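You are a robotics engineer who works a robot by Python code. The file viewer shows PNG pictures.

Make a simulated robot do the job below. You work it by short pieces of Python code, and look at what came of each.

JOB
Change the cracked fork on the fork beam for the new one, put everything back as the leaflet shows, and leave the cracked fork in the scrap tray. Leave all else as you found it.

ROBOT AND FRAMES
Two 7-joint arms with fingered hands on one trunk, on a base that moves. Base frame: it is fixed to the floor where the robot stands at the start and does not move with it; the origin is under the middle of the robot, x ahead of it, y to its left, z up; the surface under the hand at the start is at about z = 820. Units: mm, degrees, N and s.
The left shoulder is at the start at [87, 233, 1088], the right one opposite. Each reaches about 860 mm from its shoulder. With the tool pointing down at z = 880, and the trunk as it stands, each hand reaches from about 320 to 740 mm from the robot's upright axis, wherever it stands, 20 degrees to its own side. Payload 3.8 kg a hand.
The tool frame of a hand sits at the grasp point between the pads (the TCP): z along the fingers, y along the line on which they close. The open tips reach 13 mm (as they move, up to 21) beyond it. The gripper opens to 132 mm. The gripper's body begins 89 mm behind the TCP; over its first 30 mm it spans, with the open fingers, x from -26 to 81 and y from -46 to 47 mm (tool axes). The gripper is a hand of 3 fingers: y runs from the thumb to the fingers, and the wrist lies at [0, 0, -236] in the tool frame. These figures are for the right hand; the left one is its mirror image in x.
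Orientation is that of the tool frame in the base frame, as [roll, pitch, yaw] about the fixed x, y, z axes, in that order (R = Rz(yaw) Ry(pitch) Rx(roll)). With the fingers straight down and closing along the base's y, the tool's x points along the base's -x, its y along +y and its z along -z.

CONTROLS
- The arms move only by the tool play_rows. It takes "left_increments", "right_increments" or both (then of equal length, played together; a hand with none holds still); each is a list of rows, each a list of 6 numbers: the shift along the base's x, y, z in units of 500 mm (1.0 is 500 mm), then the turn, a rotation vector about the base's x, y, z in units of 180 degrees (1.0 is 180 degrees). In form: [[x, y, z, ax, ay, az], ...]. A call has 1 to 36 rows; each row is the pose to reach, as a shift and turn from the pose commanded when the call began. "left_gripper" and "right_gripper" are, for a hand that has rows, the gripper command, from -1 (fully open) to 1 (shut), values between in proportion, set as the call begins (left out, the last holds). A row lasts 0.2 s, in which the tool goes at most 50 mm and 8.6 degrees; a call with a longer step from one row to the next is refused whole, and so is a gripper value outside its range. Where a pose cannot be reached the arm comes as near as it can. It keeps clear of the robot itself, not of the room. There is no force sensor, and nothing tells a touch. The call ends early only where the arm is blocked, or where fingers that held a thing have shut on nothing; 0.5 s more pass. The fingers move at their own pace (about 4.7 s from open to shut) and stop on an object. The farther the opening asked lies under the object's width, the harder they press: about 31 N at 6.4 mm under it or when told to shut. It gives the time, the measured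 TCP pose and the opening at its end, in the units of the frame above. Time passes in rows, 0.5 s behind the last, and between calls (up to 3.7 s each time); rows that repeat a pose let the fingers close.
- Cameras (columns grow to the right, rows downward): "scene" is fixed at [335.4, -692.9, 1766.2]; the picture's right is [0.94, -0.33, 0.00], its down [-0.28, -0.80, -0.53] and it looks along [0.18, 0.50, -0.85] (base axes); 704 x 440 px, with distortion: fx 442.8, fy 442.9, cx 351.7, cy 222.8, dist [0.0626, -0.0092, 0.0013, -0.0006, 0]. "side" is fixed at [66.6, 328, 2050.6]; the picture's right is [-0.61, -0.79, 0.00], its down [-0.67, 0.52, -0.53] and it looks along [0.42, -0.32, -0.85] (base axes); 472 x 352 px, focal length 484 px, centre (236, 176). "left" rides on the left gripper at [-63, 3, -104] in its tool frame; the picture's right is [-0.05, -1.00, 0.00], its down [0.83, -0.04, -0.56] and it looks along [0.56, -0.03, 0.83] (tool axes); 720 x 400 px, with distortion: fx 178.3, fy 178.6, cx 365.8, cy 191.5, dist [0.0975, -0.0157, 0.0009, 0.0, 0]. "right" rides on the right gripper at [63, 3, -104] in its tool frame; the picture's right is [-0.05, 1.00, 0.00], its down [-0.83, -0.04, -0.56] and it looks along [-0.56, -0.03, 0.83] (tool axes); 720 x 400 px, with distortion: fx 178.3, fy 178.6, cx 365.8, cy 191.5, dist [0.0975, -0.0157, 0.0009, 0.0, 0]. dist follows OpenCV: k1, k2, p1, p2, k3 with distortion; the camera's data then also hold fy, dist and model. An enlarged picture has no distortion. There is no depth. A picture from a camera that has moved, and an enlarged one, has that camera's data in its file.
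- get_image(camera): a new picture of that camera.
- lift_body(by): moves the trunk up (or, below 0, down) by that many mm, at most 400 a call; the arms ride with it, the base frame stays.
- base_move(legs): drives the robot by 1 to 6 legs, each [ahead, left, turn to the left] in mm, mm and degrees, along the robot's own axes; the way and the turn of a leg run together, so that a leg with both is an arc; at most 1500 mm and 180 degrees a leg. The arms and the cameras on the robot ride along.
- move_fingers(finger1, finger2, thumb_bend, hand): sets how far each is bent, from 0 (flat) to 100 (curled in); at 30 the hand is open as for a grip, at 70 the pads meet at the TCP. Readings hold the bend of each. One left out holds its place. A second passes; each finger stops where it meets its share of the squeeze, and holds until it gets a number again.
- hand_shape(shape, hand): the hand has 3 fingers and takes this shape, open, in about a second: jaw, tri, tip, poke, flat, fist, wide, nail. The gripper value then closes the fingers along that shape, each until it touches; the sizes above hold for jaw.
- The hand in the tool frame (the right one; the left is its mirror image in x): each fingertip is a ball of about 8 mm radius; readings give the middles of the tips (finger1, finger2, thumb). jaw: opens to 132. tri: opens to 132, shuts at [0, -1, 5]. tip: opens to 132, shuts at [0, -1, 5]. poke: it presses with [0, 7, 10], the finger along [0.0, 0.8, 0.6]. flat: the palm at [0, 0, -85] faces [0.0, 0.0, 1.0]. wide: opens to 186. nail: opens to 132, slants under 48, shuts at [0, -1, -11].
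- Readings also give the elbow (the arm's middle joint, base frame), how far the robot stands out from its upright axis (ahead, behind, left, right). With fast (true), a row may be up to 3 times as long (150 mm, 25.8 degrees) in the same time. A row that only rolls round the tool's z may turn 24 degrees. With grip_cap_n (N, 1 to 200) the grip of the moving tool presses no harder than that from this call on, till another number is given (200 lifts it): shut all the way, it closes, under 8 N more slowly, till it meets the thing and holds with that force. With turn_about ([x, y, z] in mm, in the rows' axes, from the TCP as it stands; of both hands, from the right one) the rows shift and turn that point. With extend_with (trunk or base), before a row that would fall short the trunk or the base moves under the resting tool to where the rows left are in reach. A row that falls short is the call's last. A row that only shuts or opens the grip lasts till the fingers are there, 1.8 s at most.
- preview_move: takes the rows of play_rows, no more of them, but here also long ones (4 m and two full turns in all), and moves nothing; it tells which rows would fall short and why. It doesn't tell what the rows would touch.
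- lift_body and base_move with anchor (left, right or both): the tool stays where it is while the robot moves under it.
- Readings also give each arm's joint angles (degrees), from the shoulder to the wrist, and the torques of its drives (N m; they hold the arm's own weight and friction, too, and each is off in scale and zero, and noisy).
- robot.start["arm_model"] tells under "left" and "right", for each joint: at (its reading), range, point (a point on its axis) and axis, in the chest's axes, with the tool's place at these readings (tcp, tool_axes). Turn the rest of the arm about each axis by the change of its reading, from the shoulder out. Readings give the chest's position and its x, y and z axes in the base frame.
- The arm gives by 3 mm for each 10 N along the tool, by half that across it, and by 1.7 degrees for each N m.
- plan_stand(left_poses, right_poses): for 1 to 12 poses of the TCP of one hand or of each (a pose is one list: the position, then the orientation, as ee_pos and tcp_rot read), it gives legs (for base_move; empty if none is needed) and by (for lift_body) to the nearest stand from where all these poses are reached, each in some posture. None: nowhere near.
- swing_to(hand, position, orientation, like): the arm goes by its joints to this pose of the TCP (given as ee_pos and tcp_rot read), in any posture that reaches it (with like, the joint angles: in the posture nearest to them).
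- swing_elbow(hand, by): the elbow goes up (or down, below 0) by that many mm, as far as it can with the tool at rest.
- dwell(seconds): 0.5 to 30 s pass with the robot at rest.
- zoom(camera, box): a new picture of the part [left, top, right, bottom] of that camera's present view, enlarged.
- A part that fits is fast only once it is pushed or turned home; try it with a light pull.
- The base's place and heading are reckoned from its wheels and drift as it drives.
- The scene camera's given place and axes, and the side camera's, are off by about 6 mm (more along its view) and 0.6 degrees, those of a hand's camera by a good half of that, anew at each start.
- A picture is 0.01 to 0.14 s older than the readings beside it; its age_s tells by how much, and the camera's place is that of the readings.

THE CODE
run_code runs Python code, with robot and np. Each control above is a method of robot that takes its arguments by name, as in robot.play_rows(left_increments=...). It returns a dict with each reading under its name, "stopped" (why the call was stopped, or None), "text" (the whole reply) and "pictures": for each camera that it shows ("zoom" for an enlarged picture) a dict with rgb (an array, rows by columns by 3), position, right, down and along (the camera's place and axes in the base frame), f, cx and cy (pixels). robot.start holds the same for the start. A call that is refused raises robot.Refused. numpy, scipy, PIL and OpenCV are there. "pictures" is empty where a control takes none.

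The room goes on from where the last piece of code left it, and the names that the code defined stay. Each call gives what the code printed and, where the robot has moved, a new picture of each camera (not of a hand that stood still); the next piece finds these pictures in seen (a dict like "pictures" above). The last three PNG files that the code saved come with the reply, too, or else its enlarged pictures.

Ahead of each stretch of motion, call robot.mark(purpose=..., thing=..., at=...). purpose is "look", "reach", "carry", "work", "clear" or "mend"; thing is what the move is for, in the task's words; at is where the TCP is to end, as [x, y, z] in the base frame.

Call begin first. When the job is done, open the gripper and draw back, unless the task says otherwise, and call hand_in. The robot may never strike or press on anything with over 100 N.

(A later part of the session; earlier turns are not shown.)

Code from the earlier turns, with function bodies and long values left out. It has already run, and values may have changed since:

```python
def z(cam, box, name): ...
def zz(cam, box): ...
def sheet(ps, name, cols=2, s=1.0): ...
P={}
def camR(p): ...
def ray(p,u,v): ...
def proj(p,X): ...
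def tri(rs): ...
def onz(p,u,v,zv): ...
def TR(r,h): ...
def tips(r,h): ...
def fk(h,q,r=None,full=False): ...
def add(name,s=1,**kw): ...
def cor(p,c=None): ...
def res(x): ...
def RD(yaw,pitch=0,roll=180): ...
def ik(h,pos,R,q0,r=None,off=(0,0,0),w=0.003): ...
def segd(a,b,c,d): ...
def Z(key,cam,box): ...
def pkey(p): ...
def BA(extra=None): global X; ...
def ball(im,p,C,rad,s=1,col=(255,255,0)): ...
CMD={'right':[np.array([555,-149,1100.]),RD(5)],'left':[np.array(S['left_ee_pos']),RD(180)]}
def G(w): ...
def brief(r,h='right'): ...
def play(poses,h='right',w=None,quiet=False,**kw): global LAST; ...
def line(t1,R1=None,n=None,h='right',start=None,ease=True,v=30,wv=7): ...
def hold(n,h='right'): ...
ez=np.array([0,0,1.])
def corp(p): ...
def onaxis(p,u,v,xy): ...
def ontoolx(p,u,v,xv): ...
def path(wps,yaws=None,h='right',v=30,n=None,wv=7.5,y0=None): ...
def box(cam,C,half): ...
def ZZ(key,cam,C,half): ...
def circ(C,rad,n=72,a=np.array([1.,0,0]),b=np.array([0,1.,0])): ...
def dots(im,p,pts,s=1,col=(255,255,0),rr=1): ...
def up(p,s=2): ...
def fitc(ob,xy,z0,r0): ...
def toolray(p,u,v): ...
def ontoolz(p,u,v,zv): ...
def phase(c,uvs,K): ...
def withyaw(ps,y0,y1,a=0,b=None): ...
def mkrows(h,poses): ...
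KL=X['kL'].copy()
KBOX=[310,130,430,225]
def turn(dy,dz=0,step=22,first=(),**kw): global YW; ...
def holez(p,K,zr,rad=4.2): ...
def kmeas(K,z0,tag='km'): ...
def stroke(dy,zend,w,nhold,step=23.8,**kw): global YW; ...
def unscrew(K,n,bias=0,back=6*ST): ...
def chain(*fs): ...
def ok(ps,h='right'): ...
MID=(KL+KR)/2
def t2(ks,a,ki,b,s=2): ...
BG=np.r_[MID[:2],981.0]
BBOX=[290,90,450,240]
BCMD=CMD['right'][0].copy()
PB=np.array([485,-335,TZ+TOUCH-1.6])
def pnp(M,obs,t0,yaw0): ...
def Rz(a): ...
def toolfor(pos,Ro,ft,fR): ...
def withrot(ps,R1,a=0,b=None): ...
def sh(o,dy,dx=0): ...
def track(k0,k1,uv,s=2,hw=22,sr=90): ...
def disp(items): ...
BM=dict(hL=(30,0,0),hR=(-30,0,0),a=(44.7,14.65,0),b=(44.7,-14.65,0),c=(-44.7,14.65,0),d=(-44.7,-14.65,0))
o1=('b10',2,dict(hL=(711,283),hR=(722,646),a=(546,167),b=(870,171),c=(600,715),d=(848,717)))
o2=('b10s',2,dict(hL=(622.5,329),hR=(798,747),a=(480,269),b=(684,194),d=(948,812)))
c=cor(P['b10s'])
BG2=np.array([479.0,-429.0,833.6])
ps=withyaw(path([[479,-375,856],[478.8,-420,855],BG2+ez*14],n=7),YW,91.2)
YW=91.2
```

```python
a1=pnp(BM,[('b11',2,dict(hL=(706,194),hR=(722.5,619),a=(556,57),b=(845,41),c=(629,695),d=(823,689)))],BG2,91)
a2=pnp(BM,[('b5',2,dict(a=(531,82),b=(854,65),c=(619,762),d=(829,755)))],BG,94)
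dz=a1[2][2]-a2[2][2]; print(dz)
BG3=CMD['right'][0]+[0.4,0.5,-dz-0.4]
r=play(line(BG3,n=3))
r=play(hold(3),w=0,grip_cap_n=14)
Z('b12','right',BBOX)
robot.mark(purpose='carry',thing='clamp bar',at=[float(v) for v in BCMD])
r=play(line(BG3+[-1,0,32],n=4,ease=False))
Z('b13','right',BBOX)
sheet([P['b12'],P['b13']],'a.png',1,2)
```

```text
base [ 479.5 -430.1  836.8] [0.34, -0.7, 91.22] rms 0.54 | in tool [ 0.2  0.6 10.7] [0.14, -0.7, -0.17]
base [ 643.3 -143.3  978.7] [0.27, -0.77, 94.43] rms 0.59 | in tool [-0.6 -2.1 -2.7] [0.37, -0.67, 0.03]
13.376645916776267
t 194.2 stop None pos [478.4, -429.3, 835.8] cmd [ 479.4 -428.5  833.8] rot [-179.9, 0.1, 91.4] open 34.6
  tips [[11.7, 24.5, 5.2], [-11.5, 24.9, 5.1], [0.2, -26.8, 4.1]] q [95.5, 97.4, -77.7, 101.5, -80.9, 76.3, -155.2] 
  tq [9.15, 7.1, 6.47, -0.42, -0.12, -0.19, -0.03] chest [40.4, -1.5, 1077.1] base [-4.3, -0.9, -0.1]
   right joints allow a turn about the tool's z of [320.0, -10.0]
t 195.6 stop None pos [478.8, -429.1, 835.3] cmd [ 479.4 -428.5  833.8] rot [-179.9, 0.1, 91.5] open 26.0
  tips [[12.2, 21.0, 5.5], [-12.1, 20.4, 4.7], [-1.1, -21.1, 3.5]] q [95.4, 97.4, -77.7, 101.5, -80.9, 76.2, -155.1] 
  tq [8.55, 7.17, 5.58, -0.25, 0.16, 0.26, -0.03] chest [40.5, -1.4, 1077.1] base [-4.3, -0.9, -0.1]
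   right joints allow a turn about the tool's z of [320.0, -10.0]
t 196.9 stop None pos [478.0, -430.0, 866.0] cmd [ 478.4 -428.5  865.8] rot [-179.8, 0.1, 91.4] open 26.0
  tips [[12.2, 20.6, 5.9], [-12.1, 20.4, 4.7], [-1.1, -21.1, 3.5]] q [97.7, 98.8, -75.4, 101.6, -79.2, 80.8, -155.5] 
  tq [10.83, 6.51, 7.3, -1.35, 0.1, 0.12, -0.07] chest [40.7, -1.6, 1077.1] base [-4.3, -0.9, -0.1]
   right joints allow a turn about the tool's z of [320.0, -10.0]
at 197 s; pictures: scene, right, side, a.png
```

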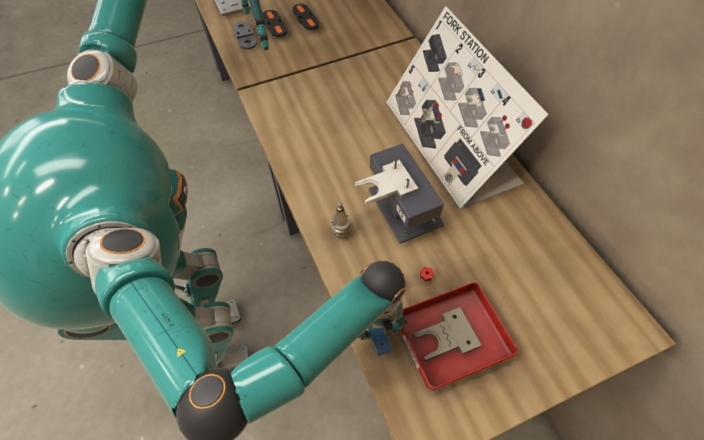

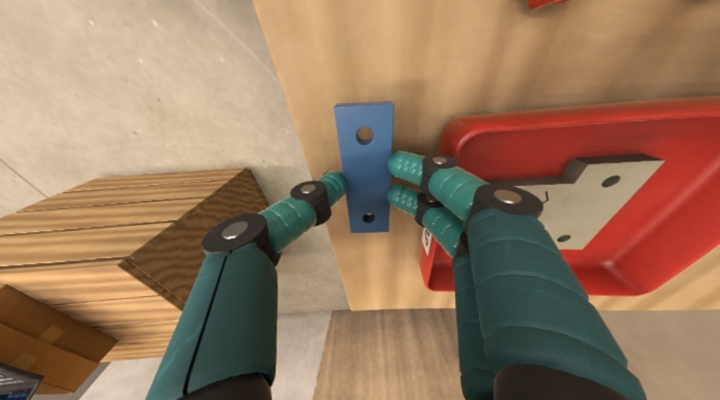

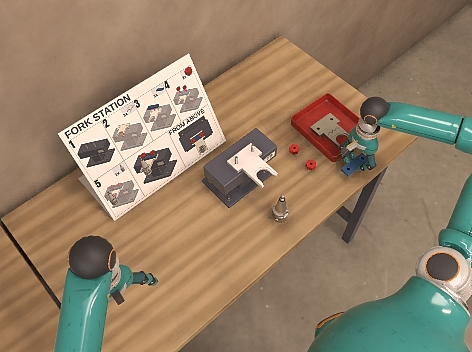

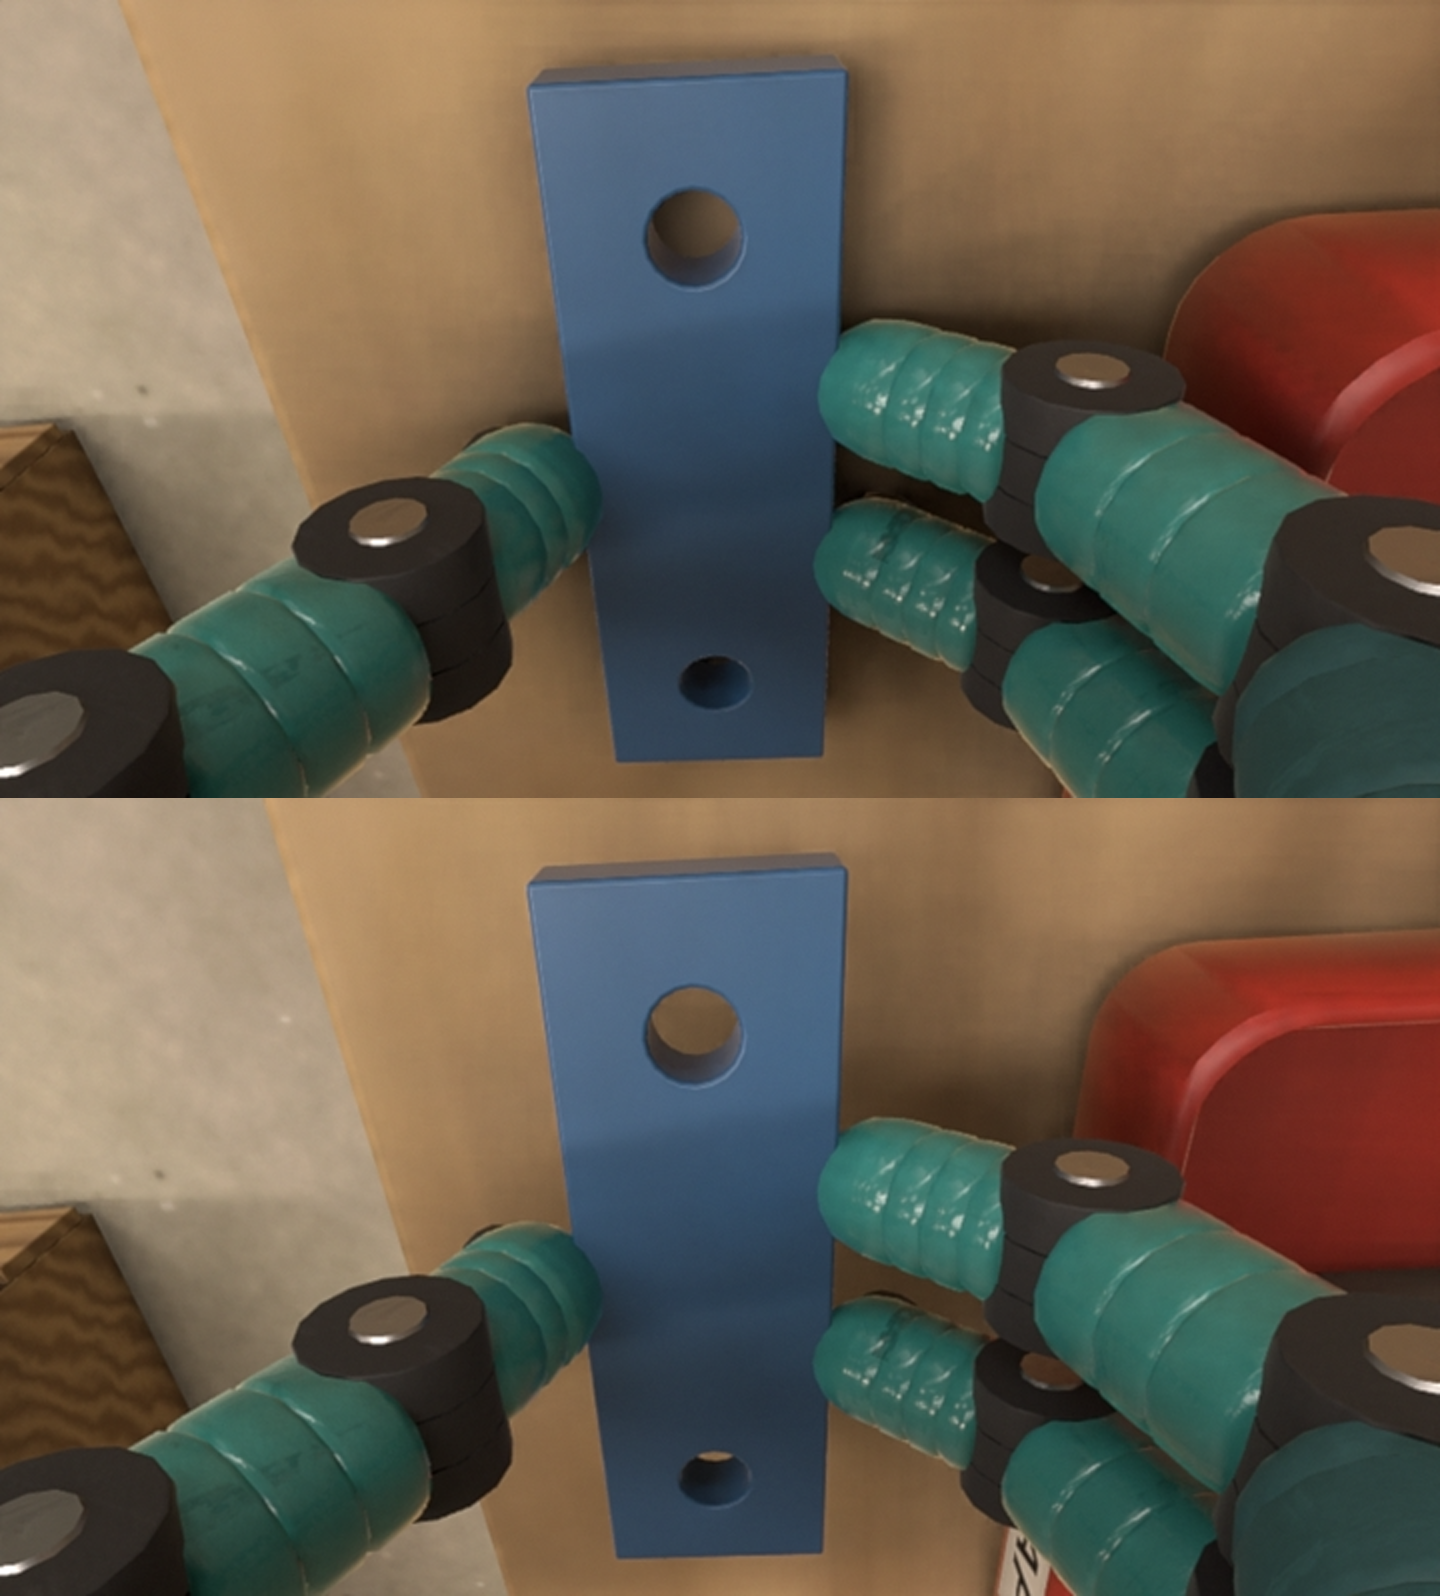

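```python
BH=np.array([644.6,-142.7,1006.8])
ps=withyaw(path([[490,-405,940],[570,-290,1015],[638,-160,1026],BH],n=17),YW,94.5)
ok(ps); r=play(ps); YW=94.5
sheet([Z('b14','right',BBOX)],'a.png',1,2)
sheet([ZZ('b14s','scene',MID,50),ZZ('b14i','side',MID,50)],'b.png',1,2)
```

```text
t 200.5 stop None pos [645.3, -142.4, 1006.5] cmd [ 644.6 -142.7 1006.8] rot [-179.9, 0.1, 94.4] open 26.0
  tips [[12.2, 20.6, 5.9], [-12.1, 20.4, 4.7], [-1.1, -21.1, 3.5]] q [126.2, 43.0, -74.2, 50.0, -82.3, 103.5, -148.4] 
  tq [19.97, 5.37, 5.3, -0.19, -0.07, -0.04, 0.04] chest [40.7, -1.5, 1077.1] base [-4.3, -0.9, -0.1]
   right joints allow a turn about the tool's z of [320.0, -20.0]
at 201 s; pictures: scene, right, side, a.png, b.png
```

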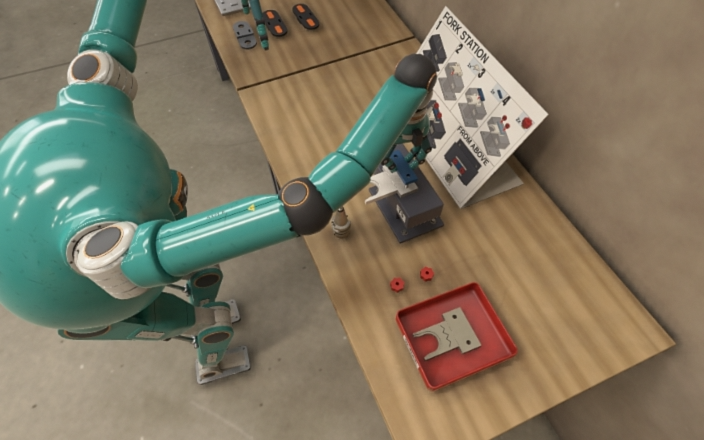

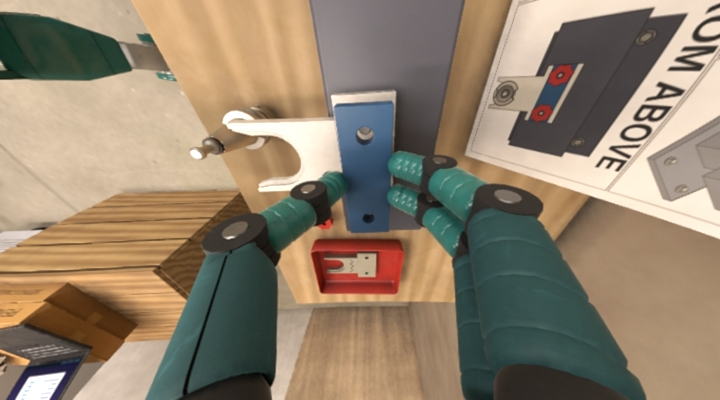

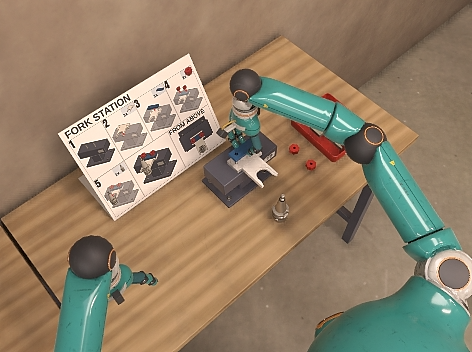

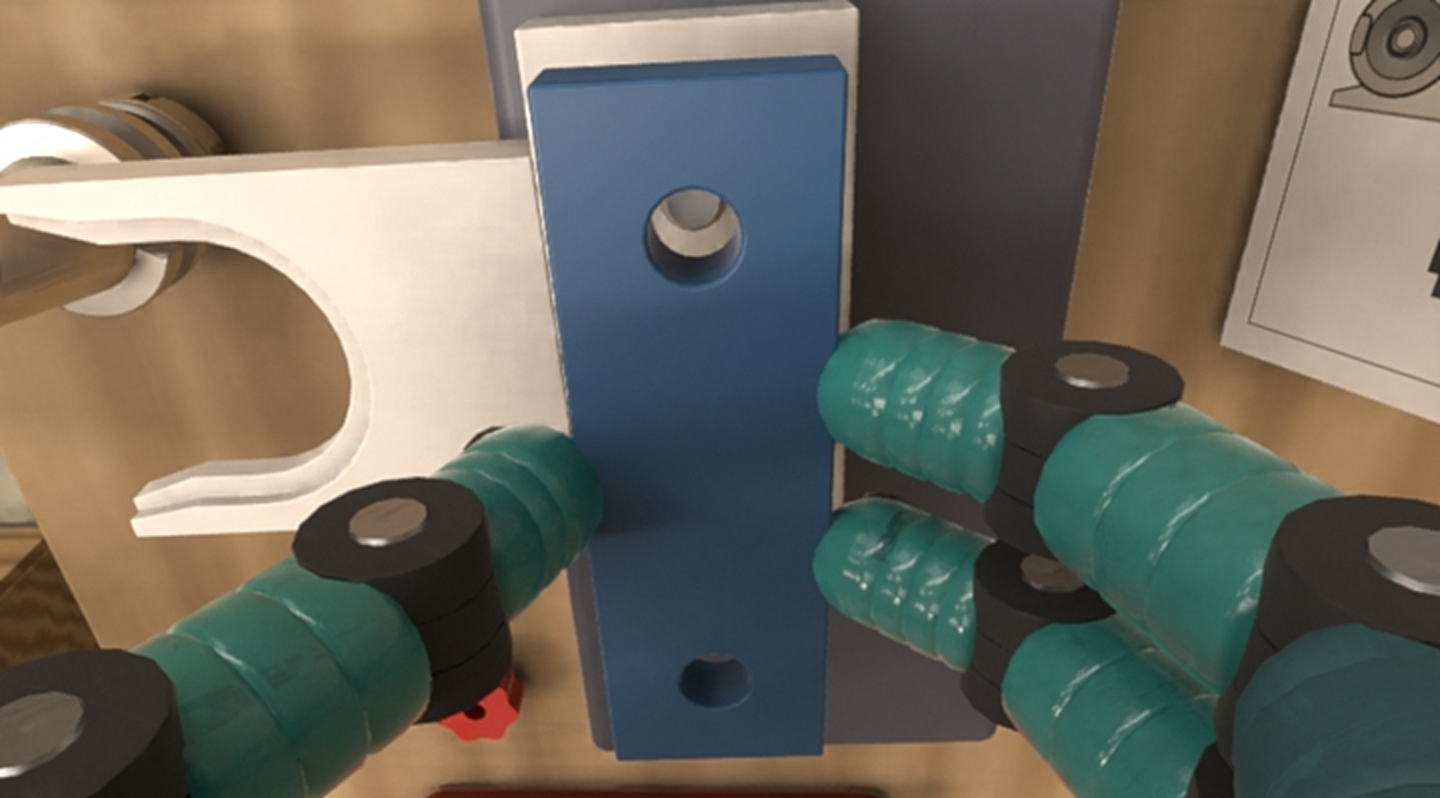

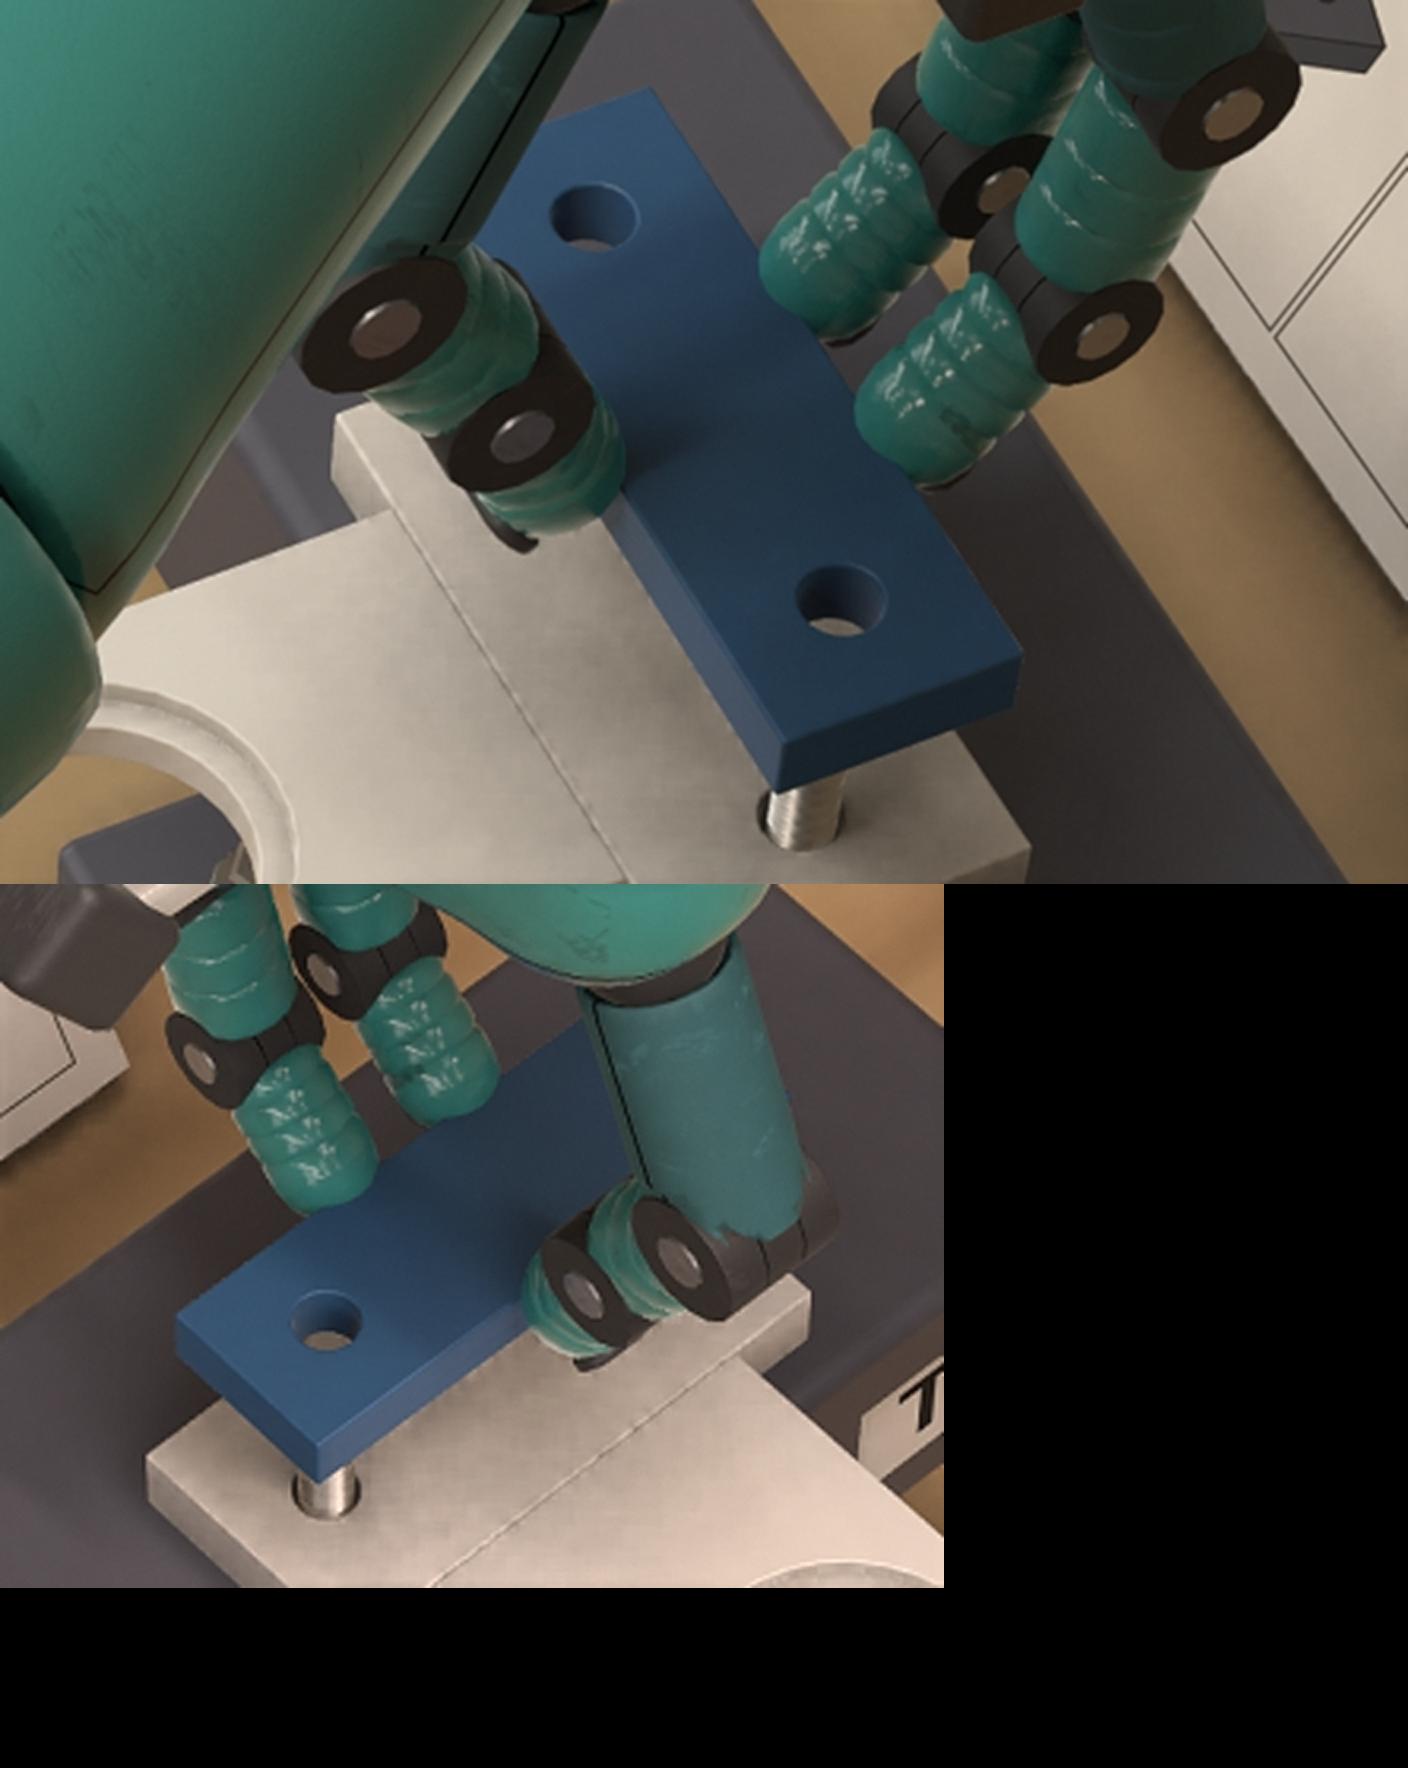

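```python
A=pnp(BM,[('b14s',2,dict(hL=(595,216),hR=(841.5,600),b=(651,86),d=(1023,652),c=(781,746))),('b14i',2,sh(dict(hL=(326.5,1321),a=(318,1443),b=(177,1321)),884))],MID,94)
err=np.r_[MID[:2]-A[0][:2],0]; print(err)
assert np.linalg.norm(err)<1.5
t0=CMD['right'][0]+err; R0=CMD['right'][1]
r=play([(t0-ez*k,R0) for k in (1,3,5,7,10)])
sheet([Z('b15','right',BBOX),ZZ('b15s','scene',MID,50),ZZ('b15i','side',MID,50)],'a.png',2,1.3)
```

```text
base [ 644.8 -143.3 1008.3] [-0.25, -0.13, 94.25] rms 1.18 | in tool [-0.9 -0.6 -1.7] [-0.35, -0.23, -0.15]
[-0.1  0.2  0. ]
t 202.0 stop None pos [643.5, -142.9, 996.8] cmd [ 644.5 -142.5  996.8] rot [-179.9, 0.1, 94.4] open 26.0
  tips [[12.2, 20.6, 5.9], [-12.1, 20.4, 4.7], [-1.1, -21.1, 3.5]] q [125.1, 43.6, -74.2, 51.7, -82.4, 102.4, -147.6] 
  tq [19.81, 5.18, 5.74, -0.35, 0.07, -0.08, 0.02] chest [40.7, -1.5, 1077.1] base [-4.3, -0.9, -0.1]
   right joints allow a turn about the tool's z of [320.0, -20.0]
at 202 s; pictures: scene, right, side, a.png
```

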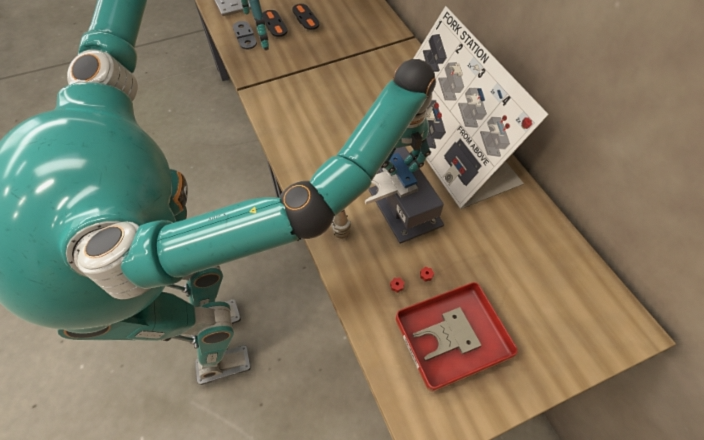

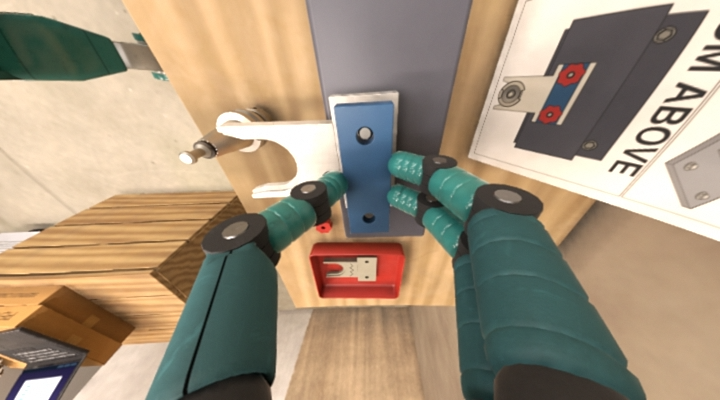

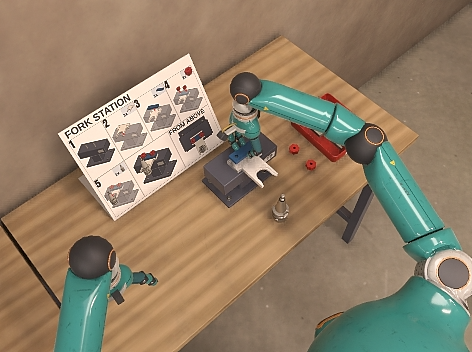

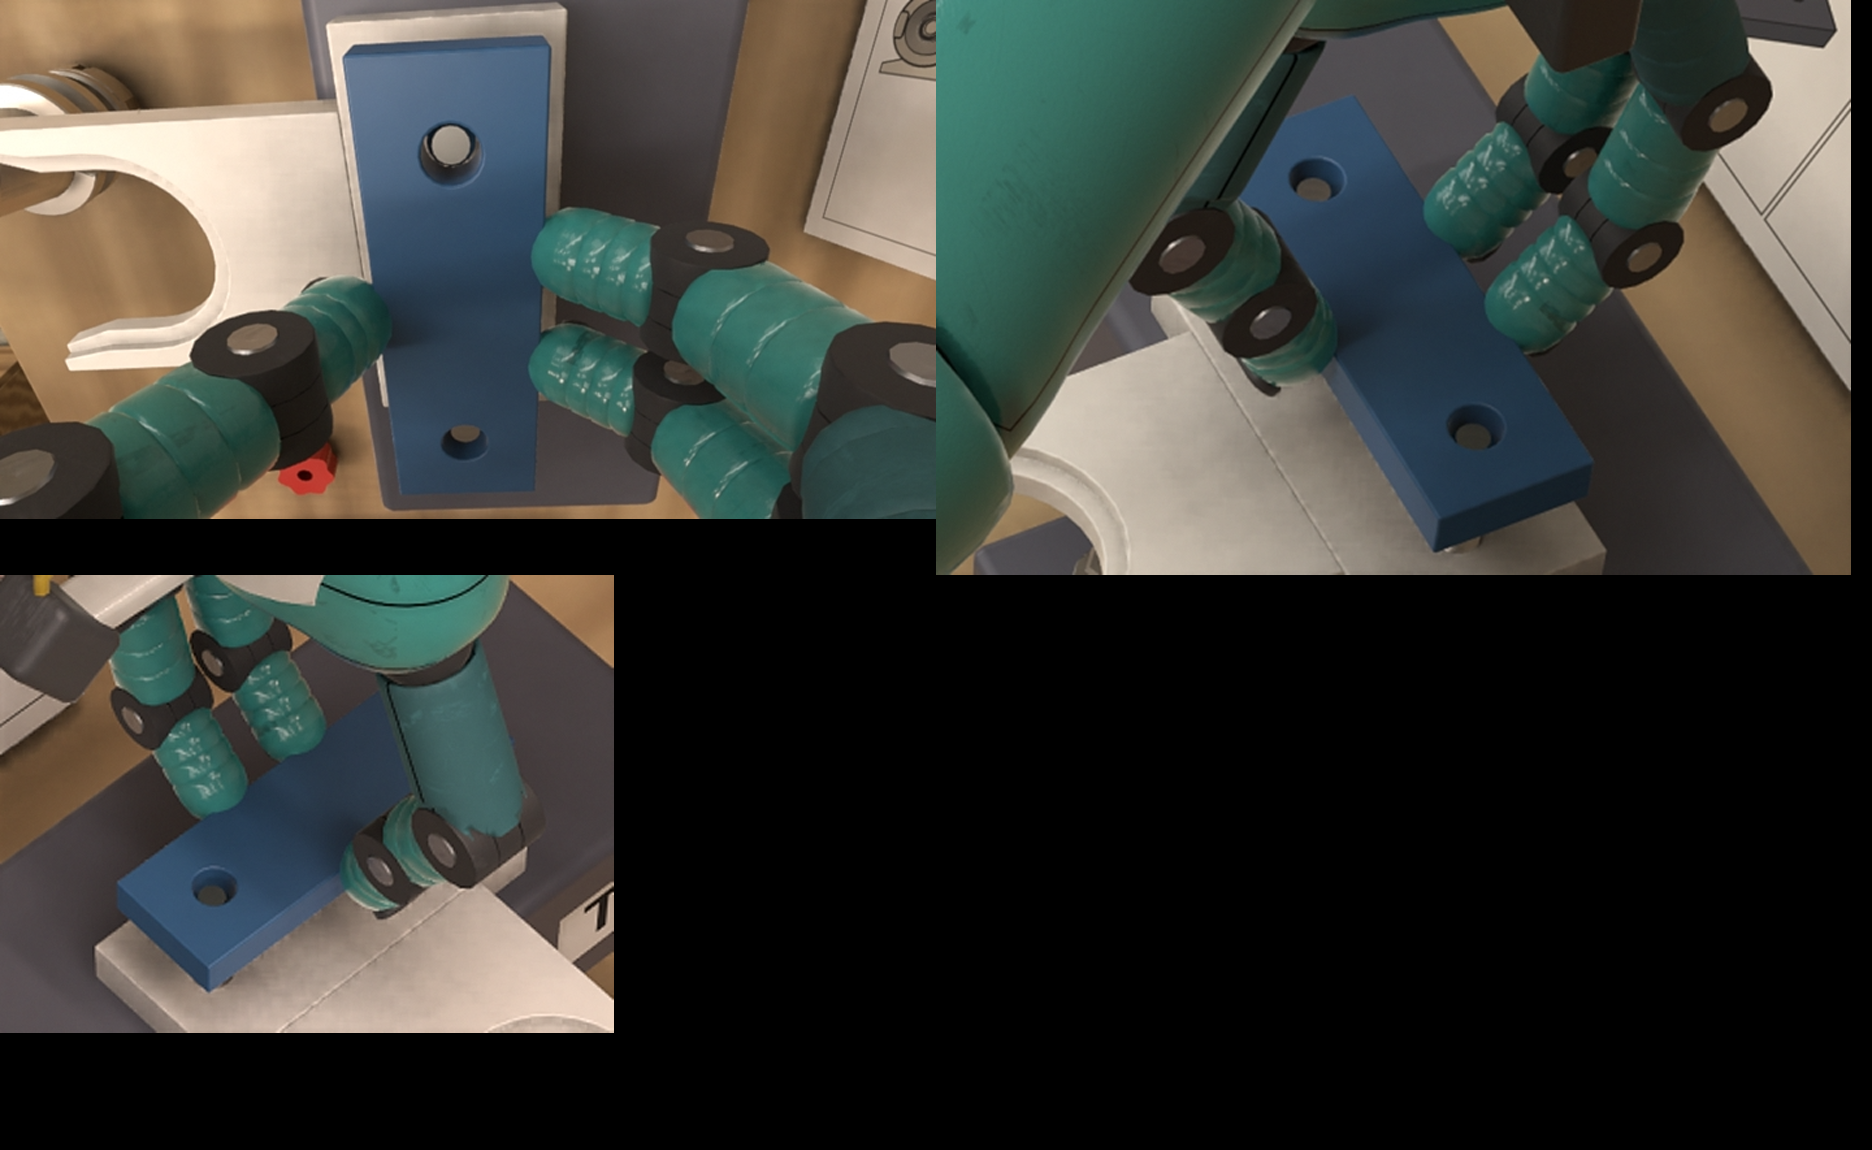

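```python
r=play(line(np.r_[CMD['right'][0][:2]+[0.1,-0.2],975.2],n=5))
Z('b16','right',BBOX)
robot.mark(purpose='clear',thing='clamp bar',at=[644.5,-143.,1015.])
t0=CMD['right'][0]
r=play([(t0+ez*0.8,RD(YW))]*2+line(t0+ez*40,n=3),w=39)
ZZ('q1s','scene',[603,-337,848],60); ZZ('q1i','side',[603,-337,848],60)
KPL=np.array([566.3,-337.4,848.0]); KPR=np.array([640.3,-336.0,848.6])
for K in (KPL,KPR): print(holez(P['q1s'],K,(845,852)),holez(P['q1i'],K,(845,852)))
sheet([P['b16'],ZZ('b17s','scene',MID-ez*20,50),P['q1s'],P['q1i']],'a.png',2,1.3)
```

```text
t 203.1 stop None pos [645.5, -143.2, 976.0] cmd [ 644.6 -142.7  975.2] rot [-180.0, 0.0, 94.4] open 26.0
  tips [[12.2, 20.6, 5.9], [-12.1, 20.4, 4.7], [-1.1, -21.1, 3.5]] q [123.1, 44.1, -74.4, 53.9, -82.9, 100.4, -146.6] 
  tq [18.19, 4.98, 5.4, 0.03, -0.02, -0.11, 0.05] chest [40.5, -1.5, 1077.1] base [-4.3, -0.9, -0.1]
   right joints allow a turn about the tool's z of [320.0, -20.0]
t 205.3 stop None pos [644.6, -144.4, 1015.9] cmd [ 644.6 -142.7 1015.2] rot [-179.9, 0.0, 94.4] open 39.5
  tips [[12.7, 27.2, 5.2], [-11.4, 27.2, 5.4], [-0.2, -29.0, 4.0]] q [126.8, 43.0, -73.8, 49.4, -82.3, 104.3, -148.7] 
  tq [19.06, 4.11, 4.85, -0.62, -0.06, 0.08, -0.05] chest [40.5, -1.4, 1077.1] base [-4.3, -0.9, -0.1]
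   right joints allow a turn about the tool's z of [320.0, -20.0]
[6.51, 847.4, -0.0] [6.65, 848.0, -0.2]
[6.66, 848.6, -0.2] [6.66, 848.0, 0.2]
at 205 s; pictures: scene, right, side, a.png
```

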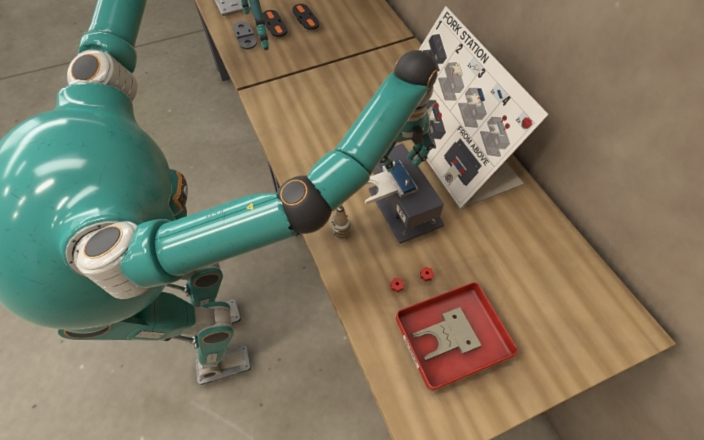

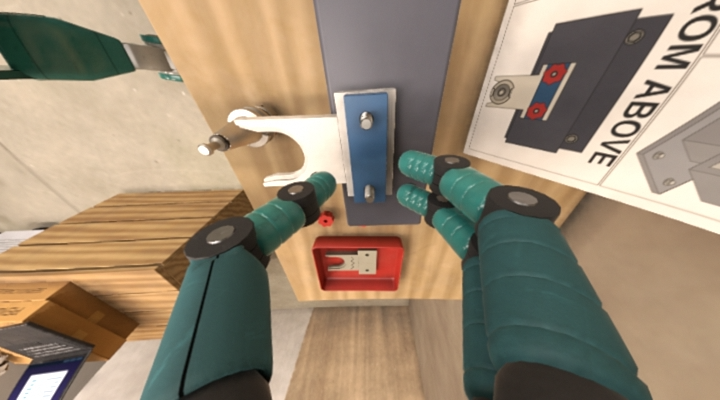

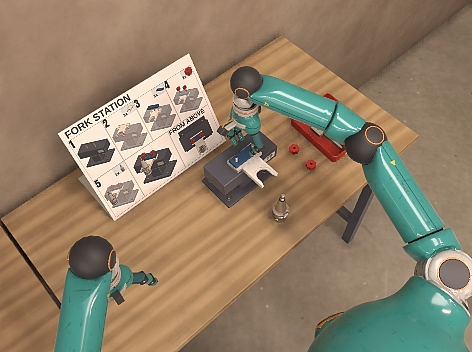

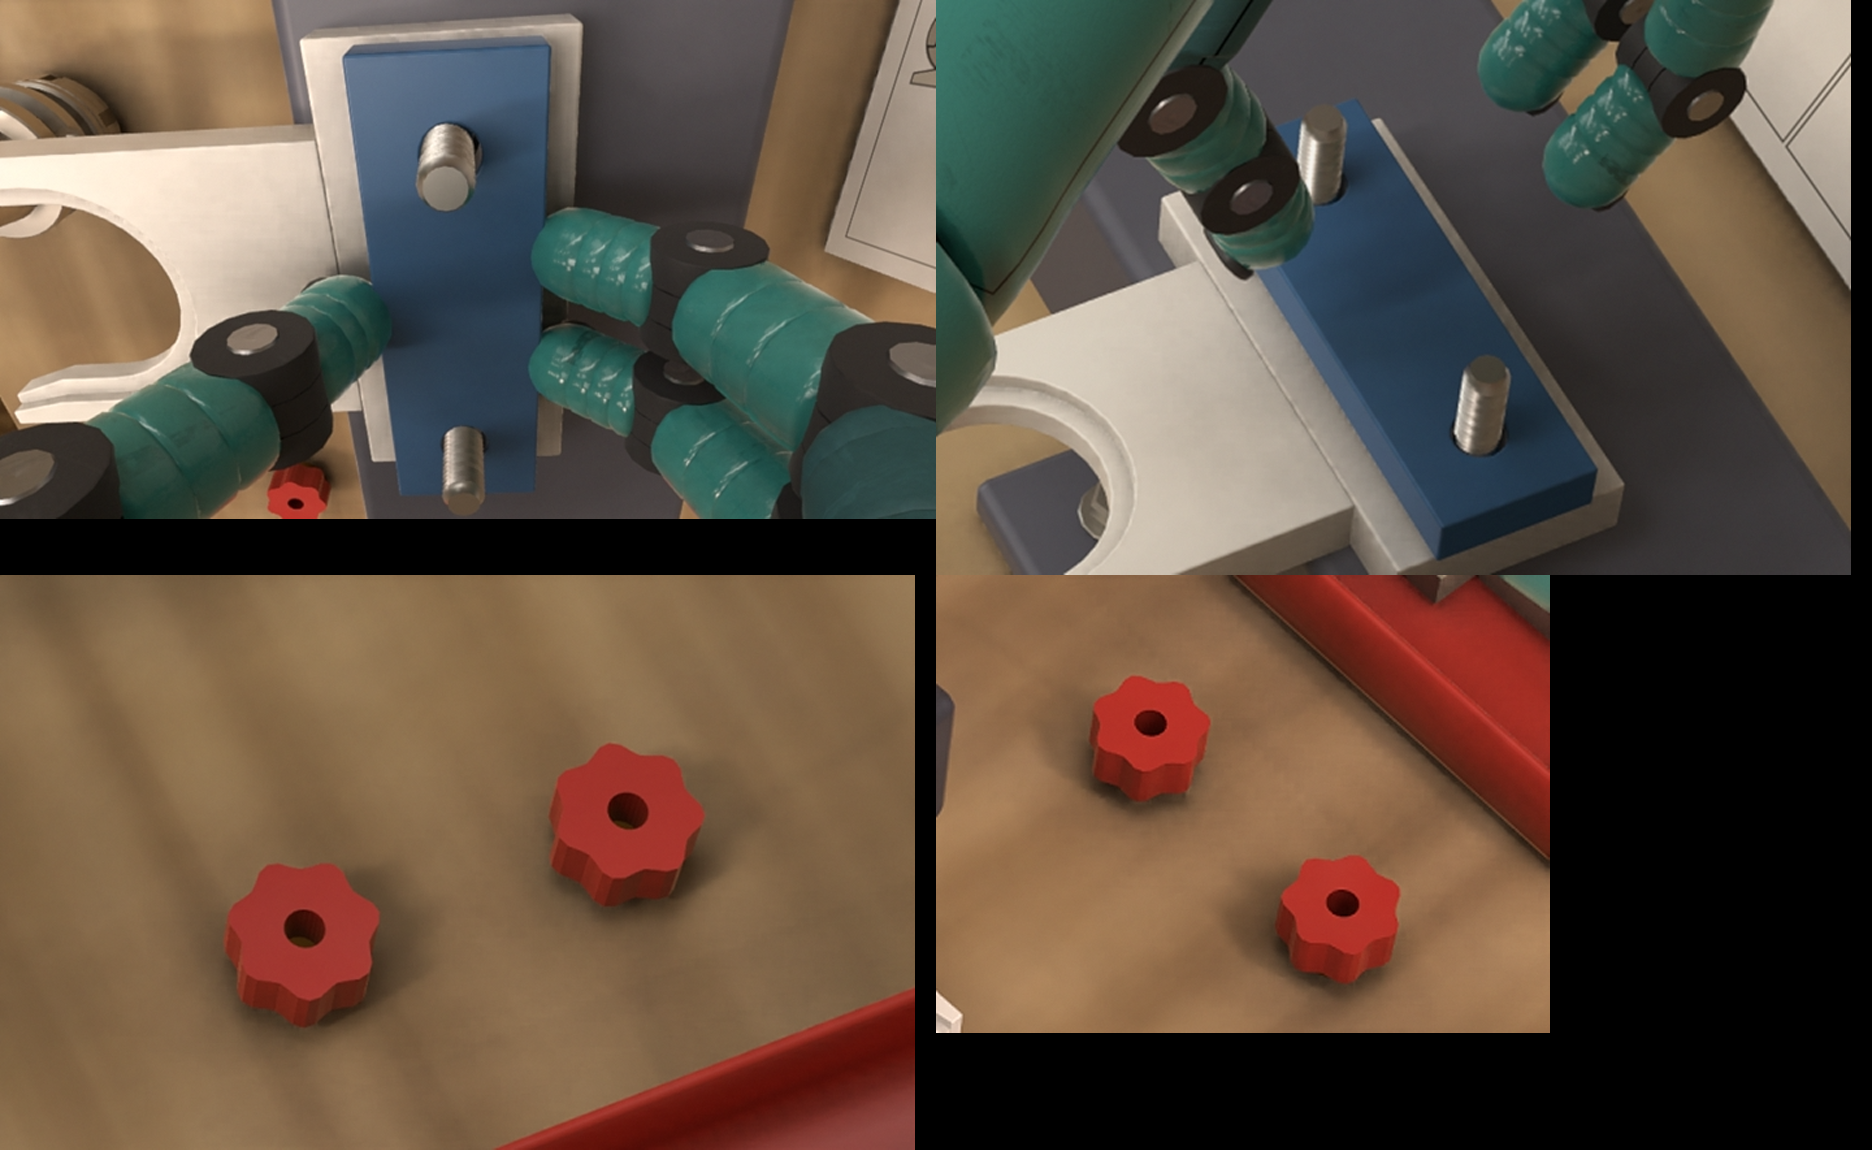

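```python
robot.mark(purpose='reach',thing='left knob',at=[565.3,-337.6,842.])
ps=withyaw(path([[630,-190,1022],[575,-315,990],[565.3,-337.6,925],[565.3,-337.6,866]],n=15),YW,85)
ok(ps); r=play(ps); YW=85
sheet([Z('q2','right',KBOX)],'a.png',1,2)
```

```text
t 208.8 stop None pos [565.9, -337.4, 865.1] cmd [ 565.3 -337.6  866. ] rot [180.0, 0.0, 84.9] open 39.5
  tips [[12.7, 27.2, 5.2], [-11.4, 27.2, 5.4], [-0.2, -29.0, 4.0]] q [104.8, 78.0, -76.3, 87.3, -82.4, 85.8, -141.7] 
  tq [14.37, 5.96, 6.72, -0.72, -0.01, 0.03, 0.0] chest [40.5, -1.5, 1077.1] base [-4.3, -0.9, -0.1]
   right joints allow a turn about the tool's z of [310.0, -30.0]
at 209 s; pictures: scene, right, side, a.png
```

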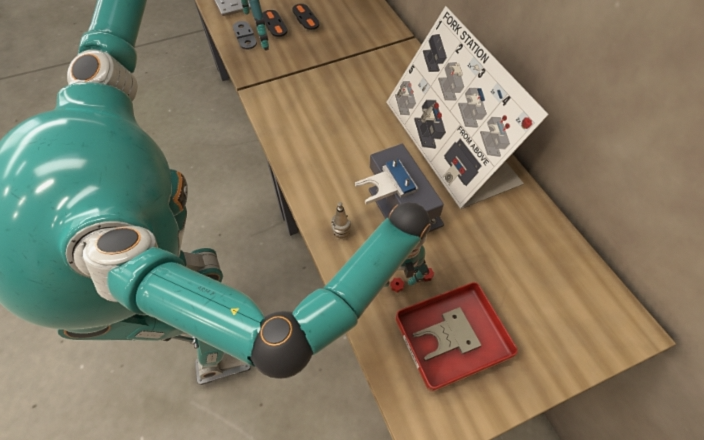

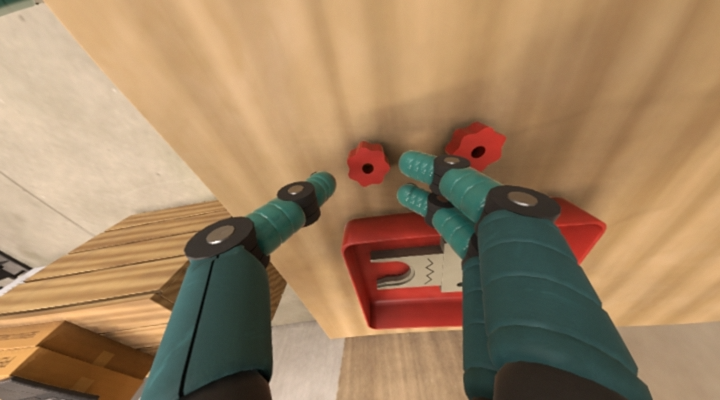

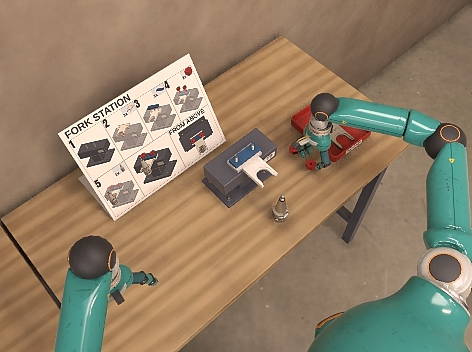

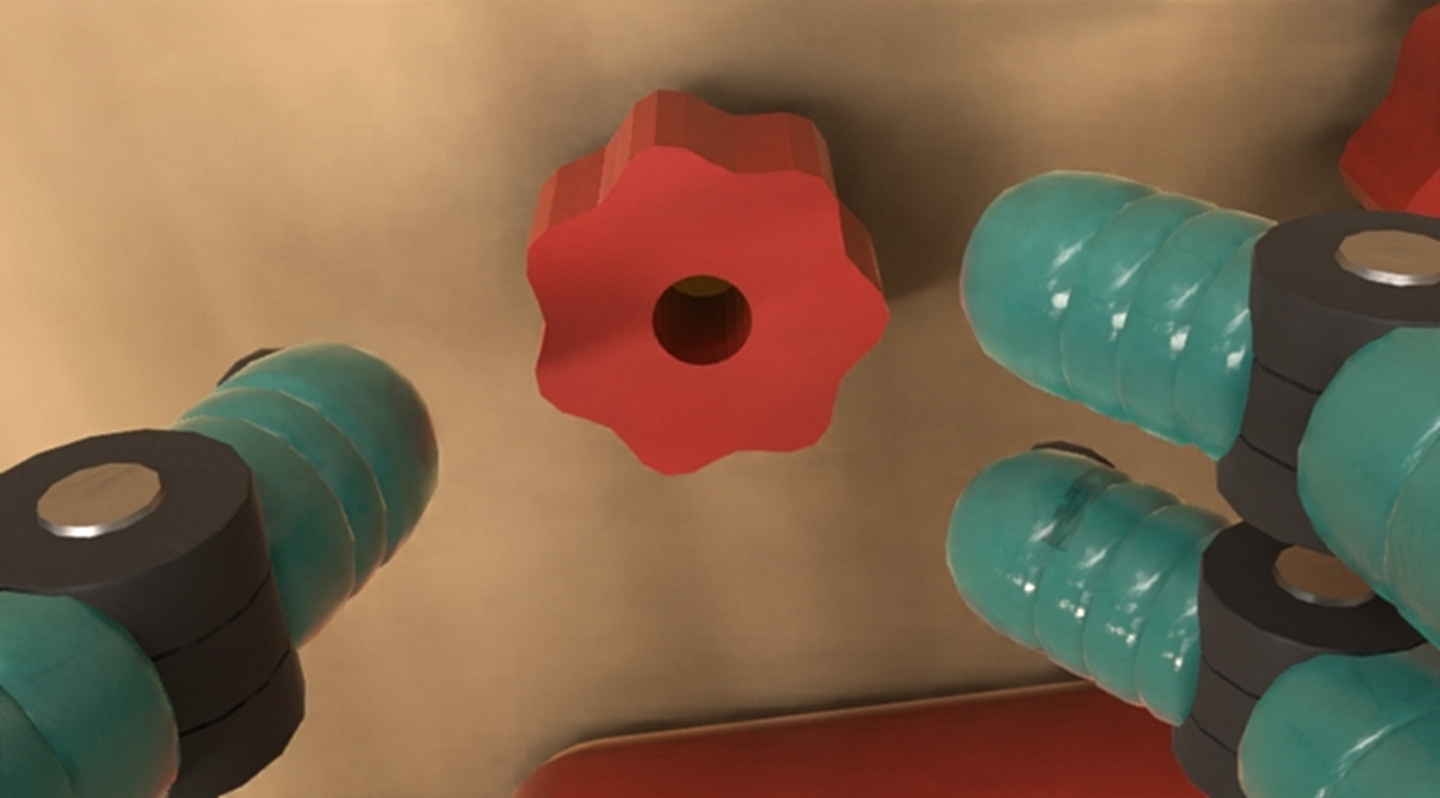

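```python
r=play(line([565.3,-337.6,842.0],n=3))
r=play(hold(4),w=0,grip_cap_n=20)
Z('q3','right',KBOX)
assert 20<r['right_opening']<30
robot.mark(purpose='carry',thing='left knob',at=[float(v) for v in KL])
KH=np.r_[KL[:2]+[-0.7,-0.2],994.8+22.3-6+3.5]
ps=withyaw(path([[565,-337,900],[580,-310,1000],[636,-150,1036],KH+ez*14,KH],n=19),YW,110)
ok(ps); r=play(ps); YW=110
sheet([P['q3'],Z('q4','right',KBOX)],'a.png',1,2)
sheet([ZZ('q4s','scene',KL+ez*5,40),ZZ('q4i','side',KL+ez*5,40)],'b.png',1,2)
```

```text
t 209.7 stop None pos [565.3, -337.5, 843.5] cmd [ 565.3 -337.6  842. ] rot [-179.9, 0.0, 84.9] open 39.5
  tips [[12.7, 27.2, 5.2], [-11.4, 27.2, 5.4], [-0.2, -29.0, 4.0]] q [102.5, 77.4, -76.7, 87.3, -83.6, 83.2, -141.6] 
  tq [14.13, 6.35, 6.58, -0.48, -0.06, -0.06, -0.03] chest [40.6, -1.5, 1077.1] base [-4.3, -0.9, -0.1]
   right joints allow a turn about the tool's z of [310.0, -30.0]
t 211.5 stop None pos [565.5, -337.4, 843.1] cmd [ 565.3 -337.6  842. ] rot [180.0, 0.0, 84.9] open 24.1
  tips [[12.7, 19.0, 5.0], [-12.0, 17.2, 4.3], [-0.2, -19.4, 3.4]] q [102.4, 77.4, -76.7, 87.3, -83.6, 83.1, -141.6] 
  tq [14.33, 5.89, 6.57, -0.4, 0.03, 0.0, -0.02] chest [40.5, -1.5, 1077.1] base [-4.3, -0.9, -0.1]
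   right joints allow a turn about the tool's z of [310.0, -30.0]
t 215.8 stop None pos [642.0, -113.8, 1013.8] cmd [ 641.7 -113.5 1014.6] rot [180.0, 0.1, 110.0] open 24.1
  tips [[12.7, 19.0, 5.0], [-12.0, 17.2, 4.3], [-0.2, -19.4, 3.4]] q [127.4, 39.3, -72.9, 47.9, -83.2, 104.4, -161.8] 
  tq [18.98, 4.6, 4.73, -0.42, -0.02, -0.05, -0.05] chest [40.6, -1.6, 1076.8] base [-4.3, -0.9, -0.1]
   right joints allow a turn about the tool's z of [340.0, -10.0]
at 216 s; pictures: scene, right, side, a.png, b.png
```

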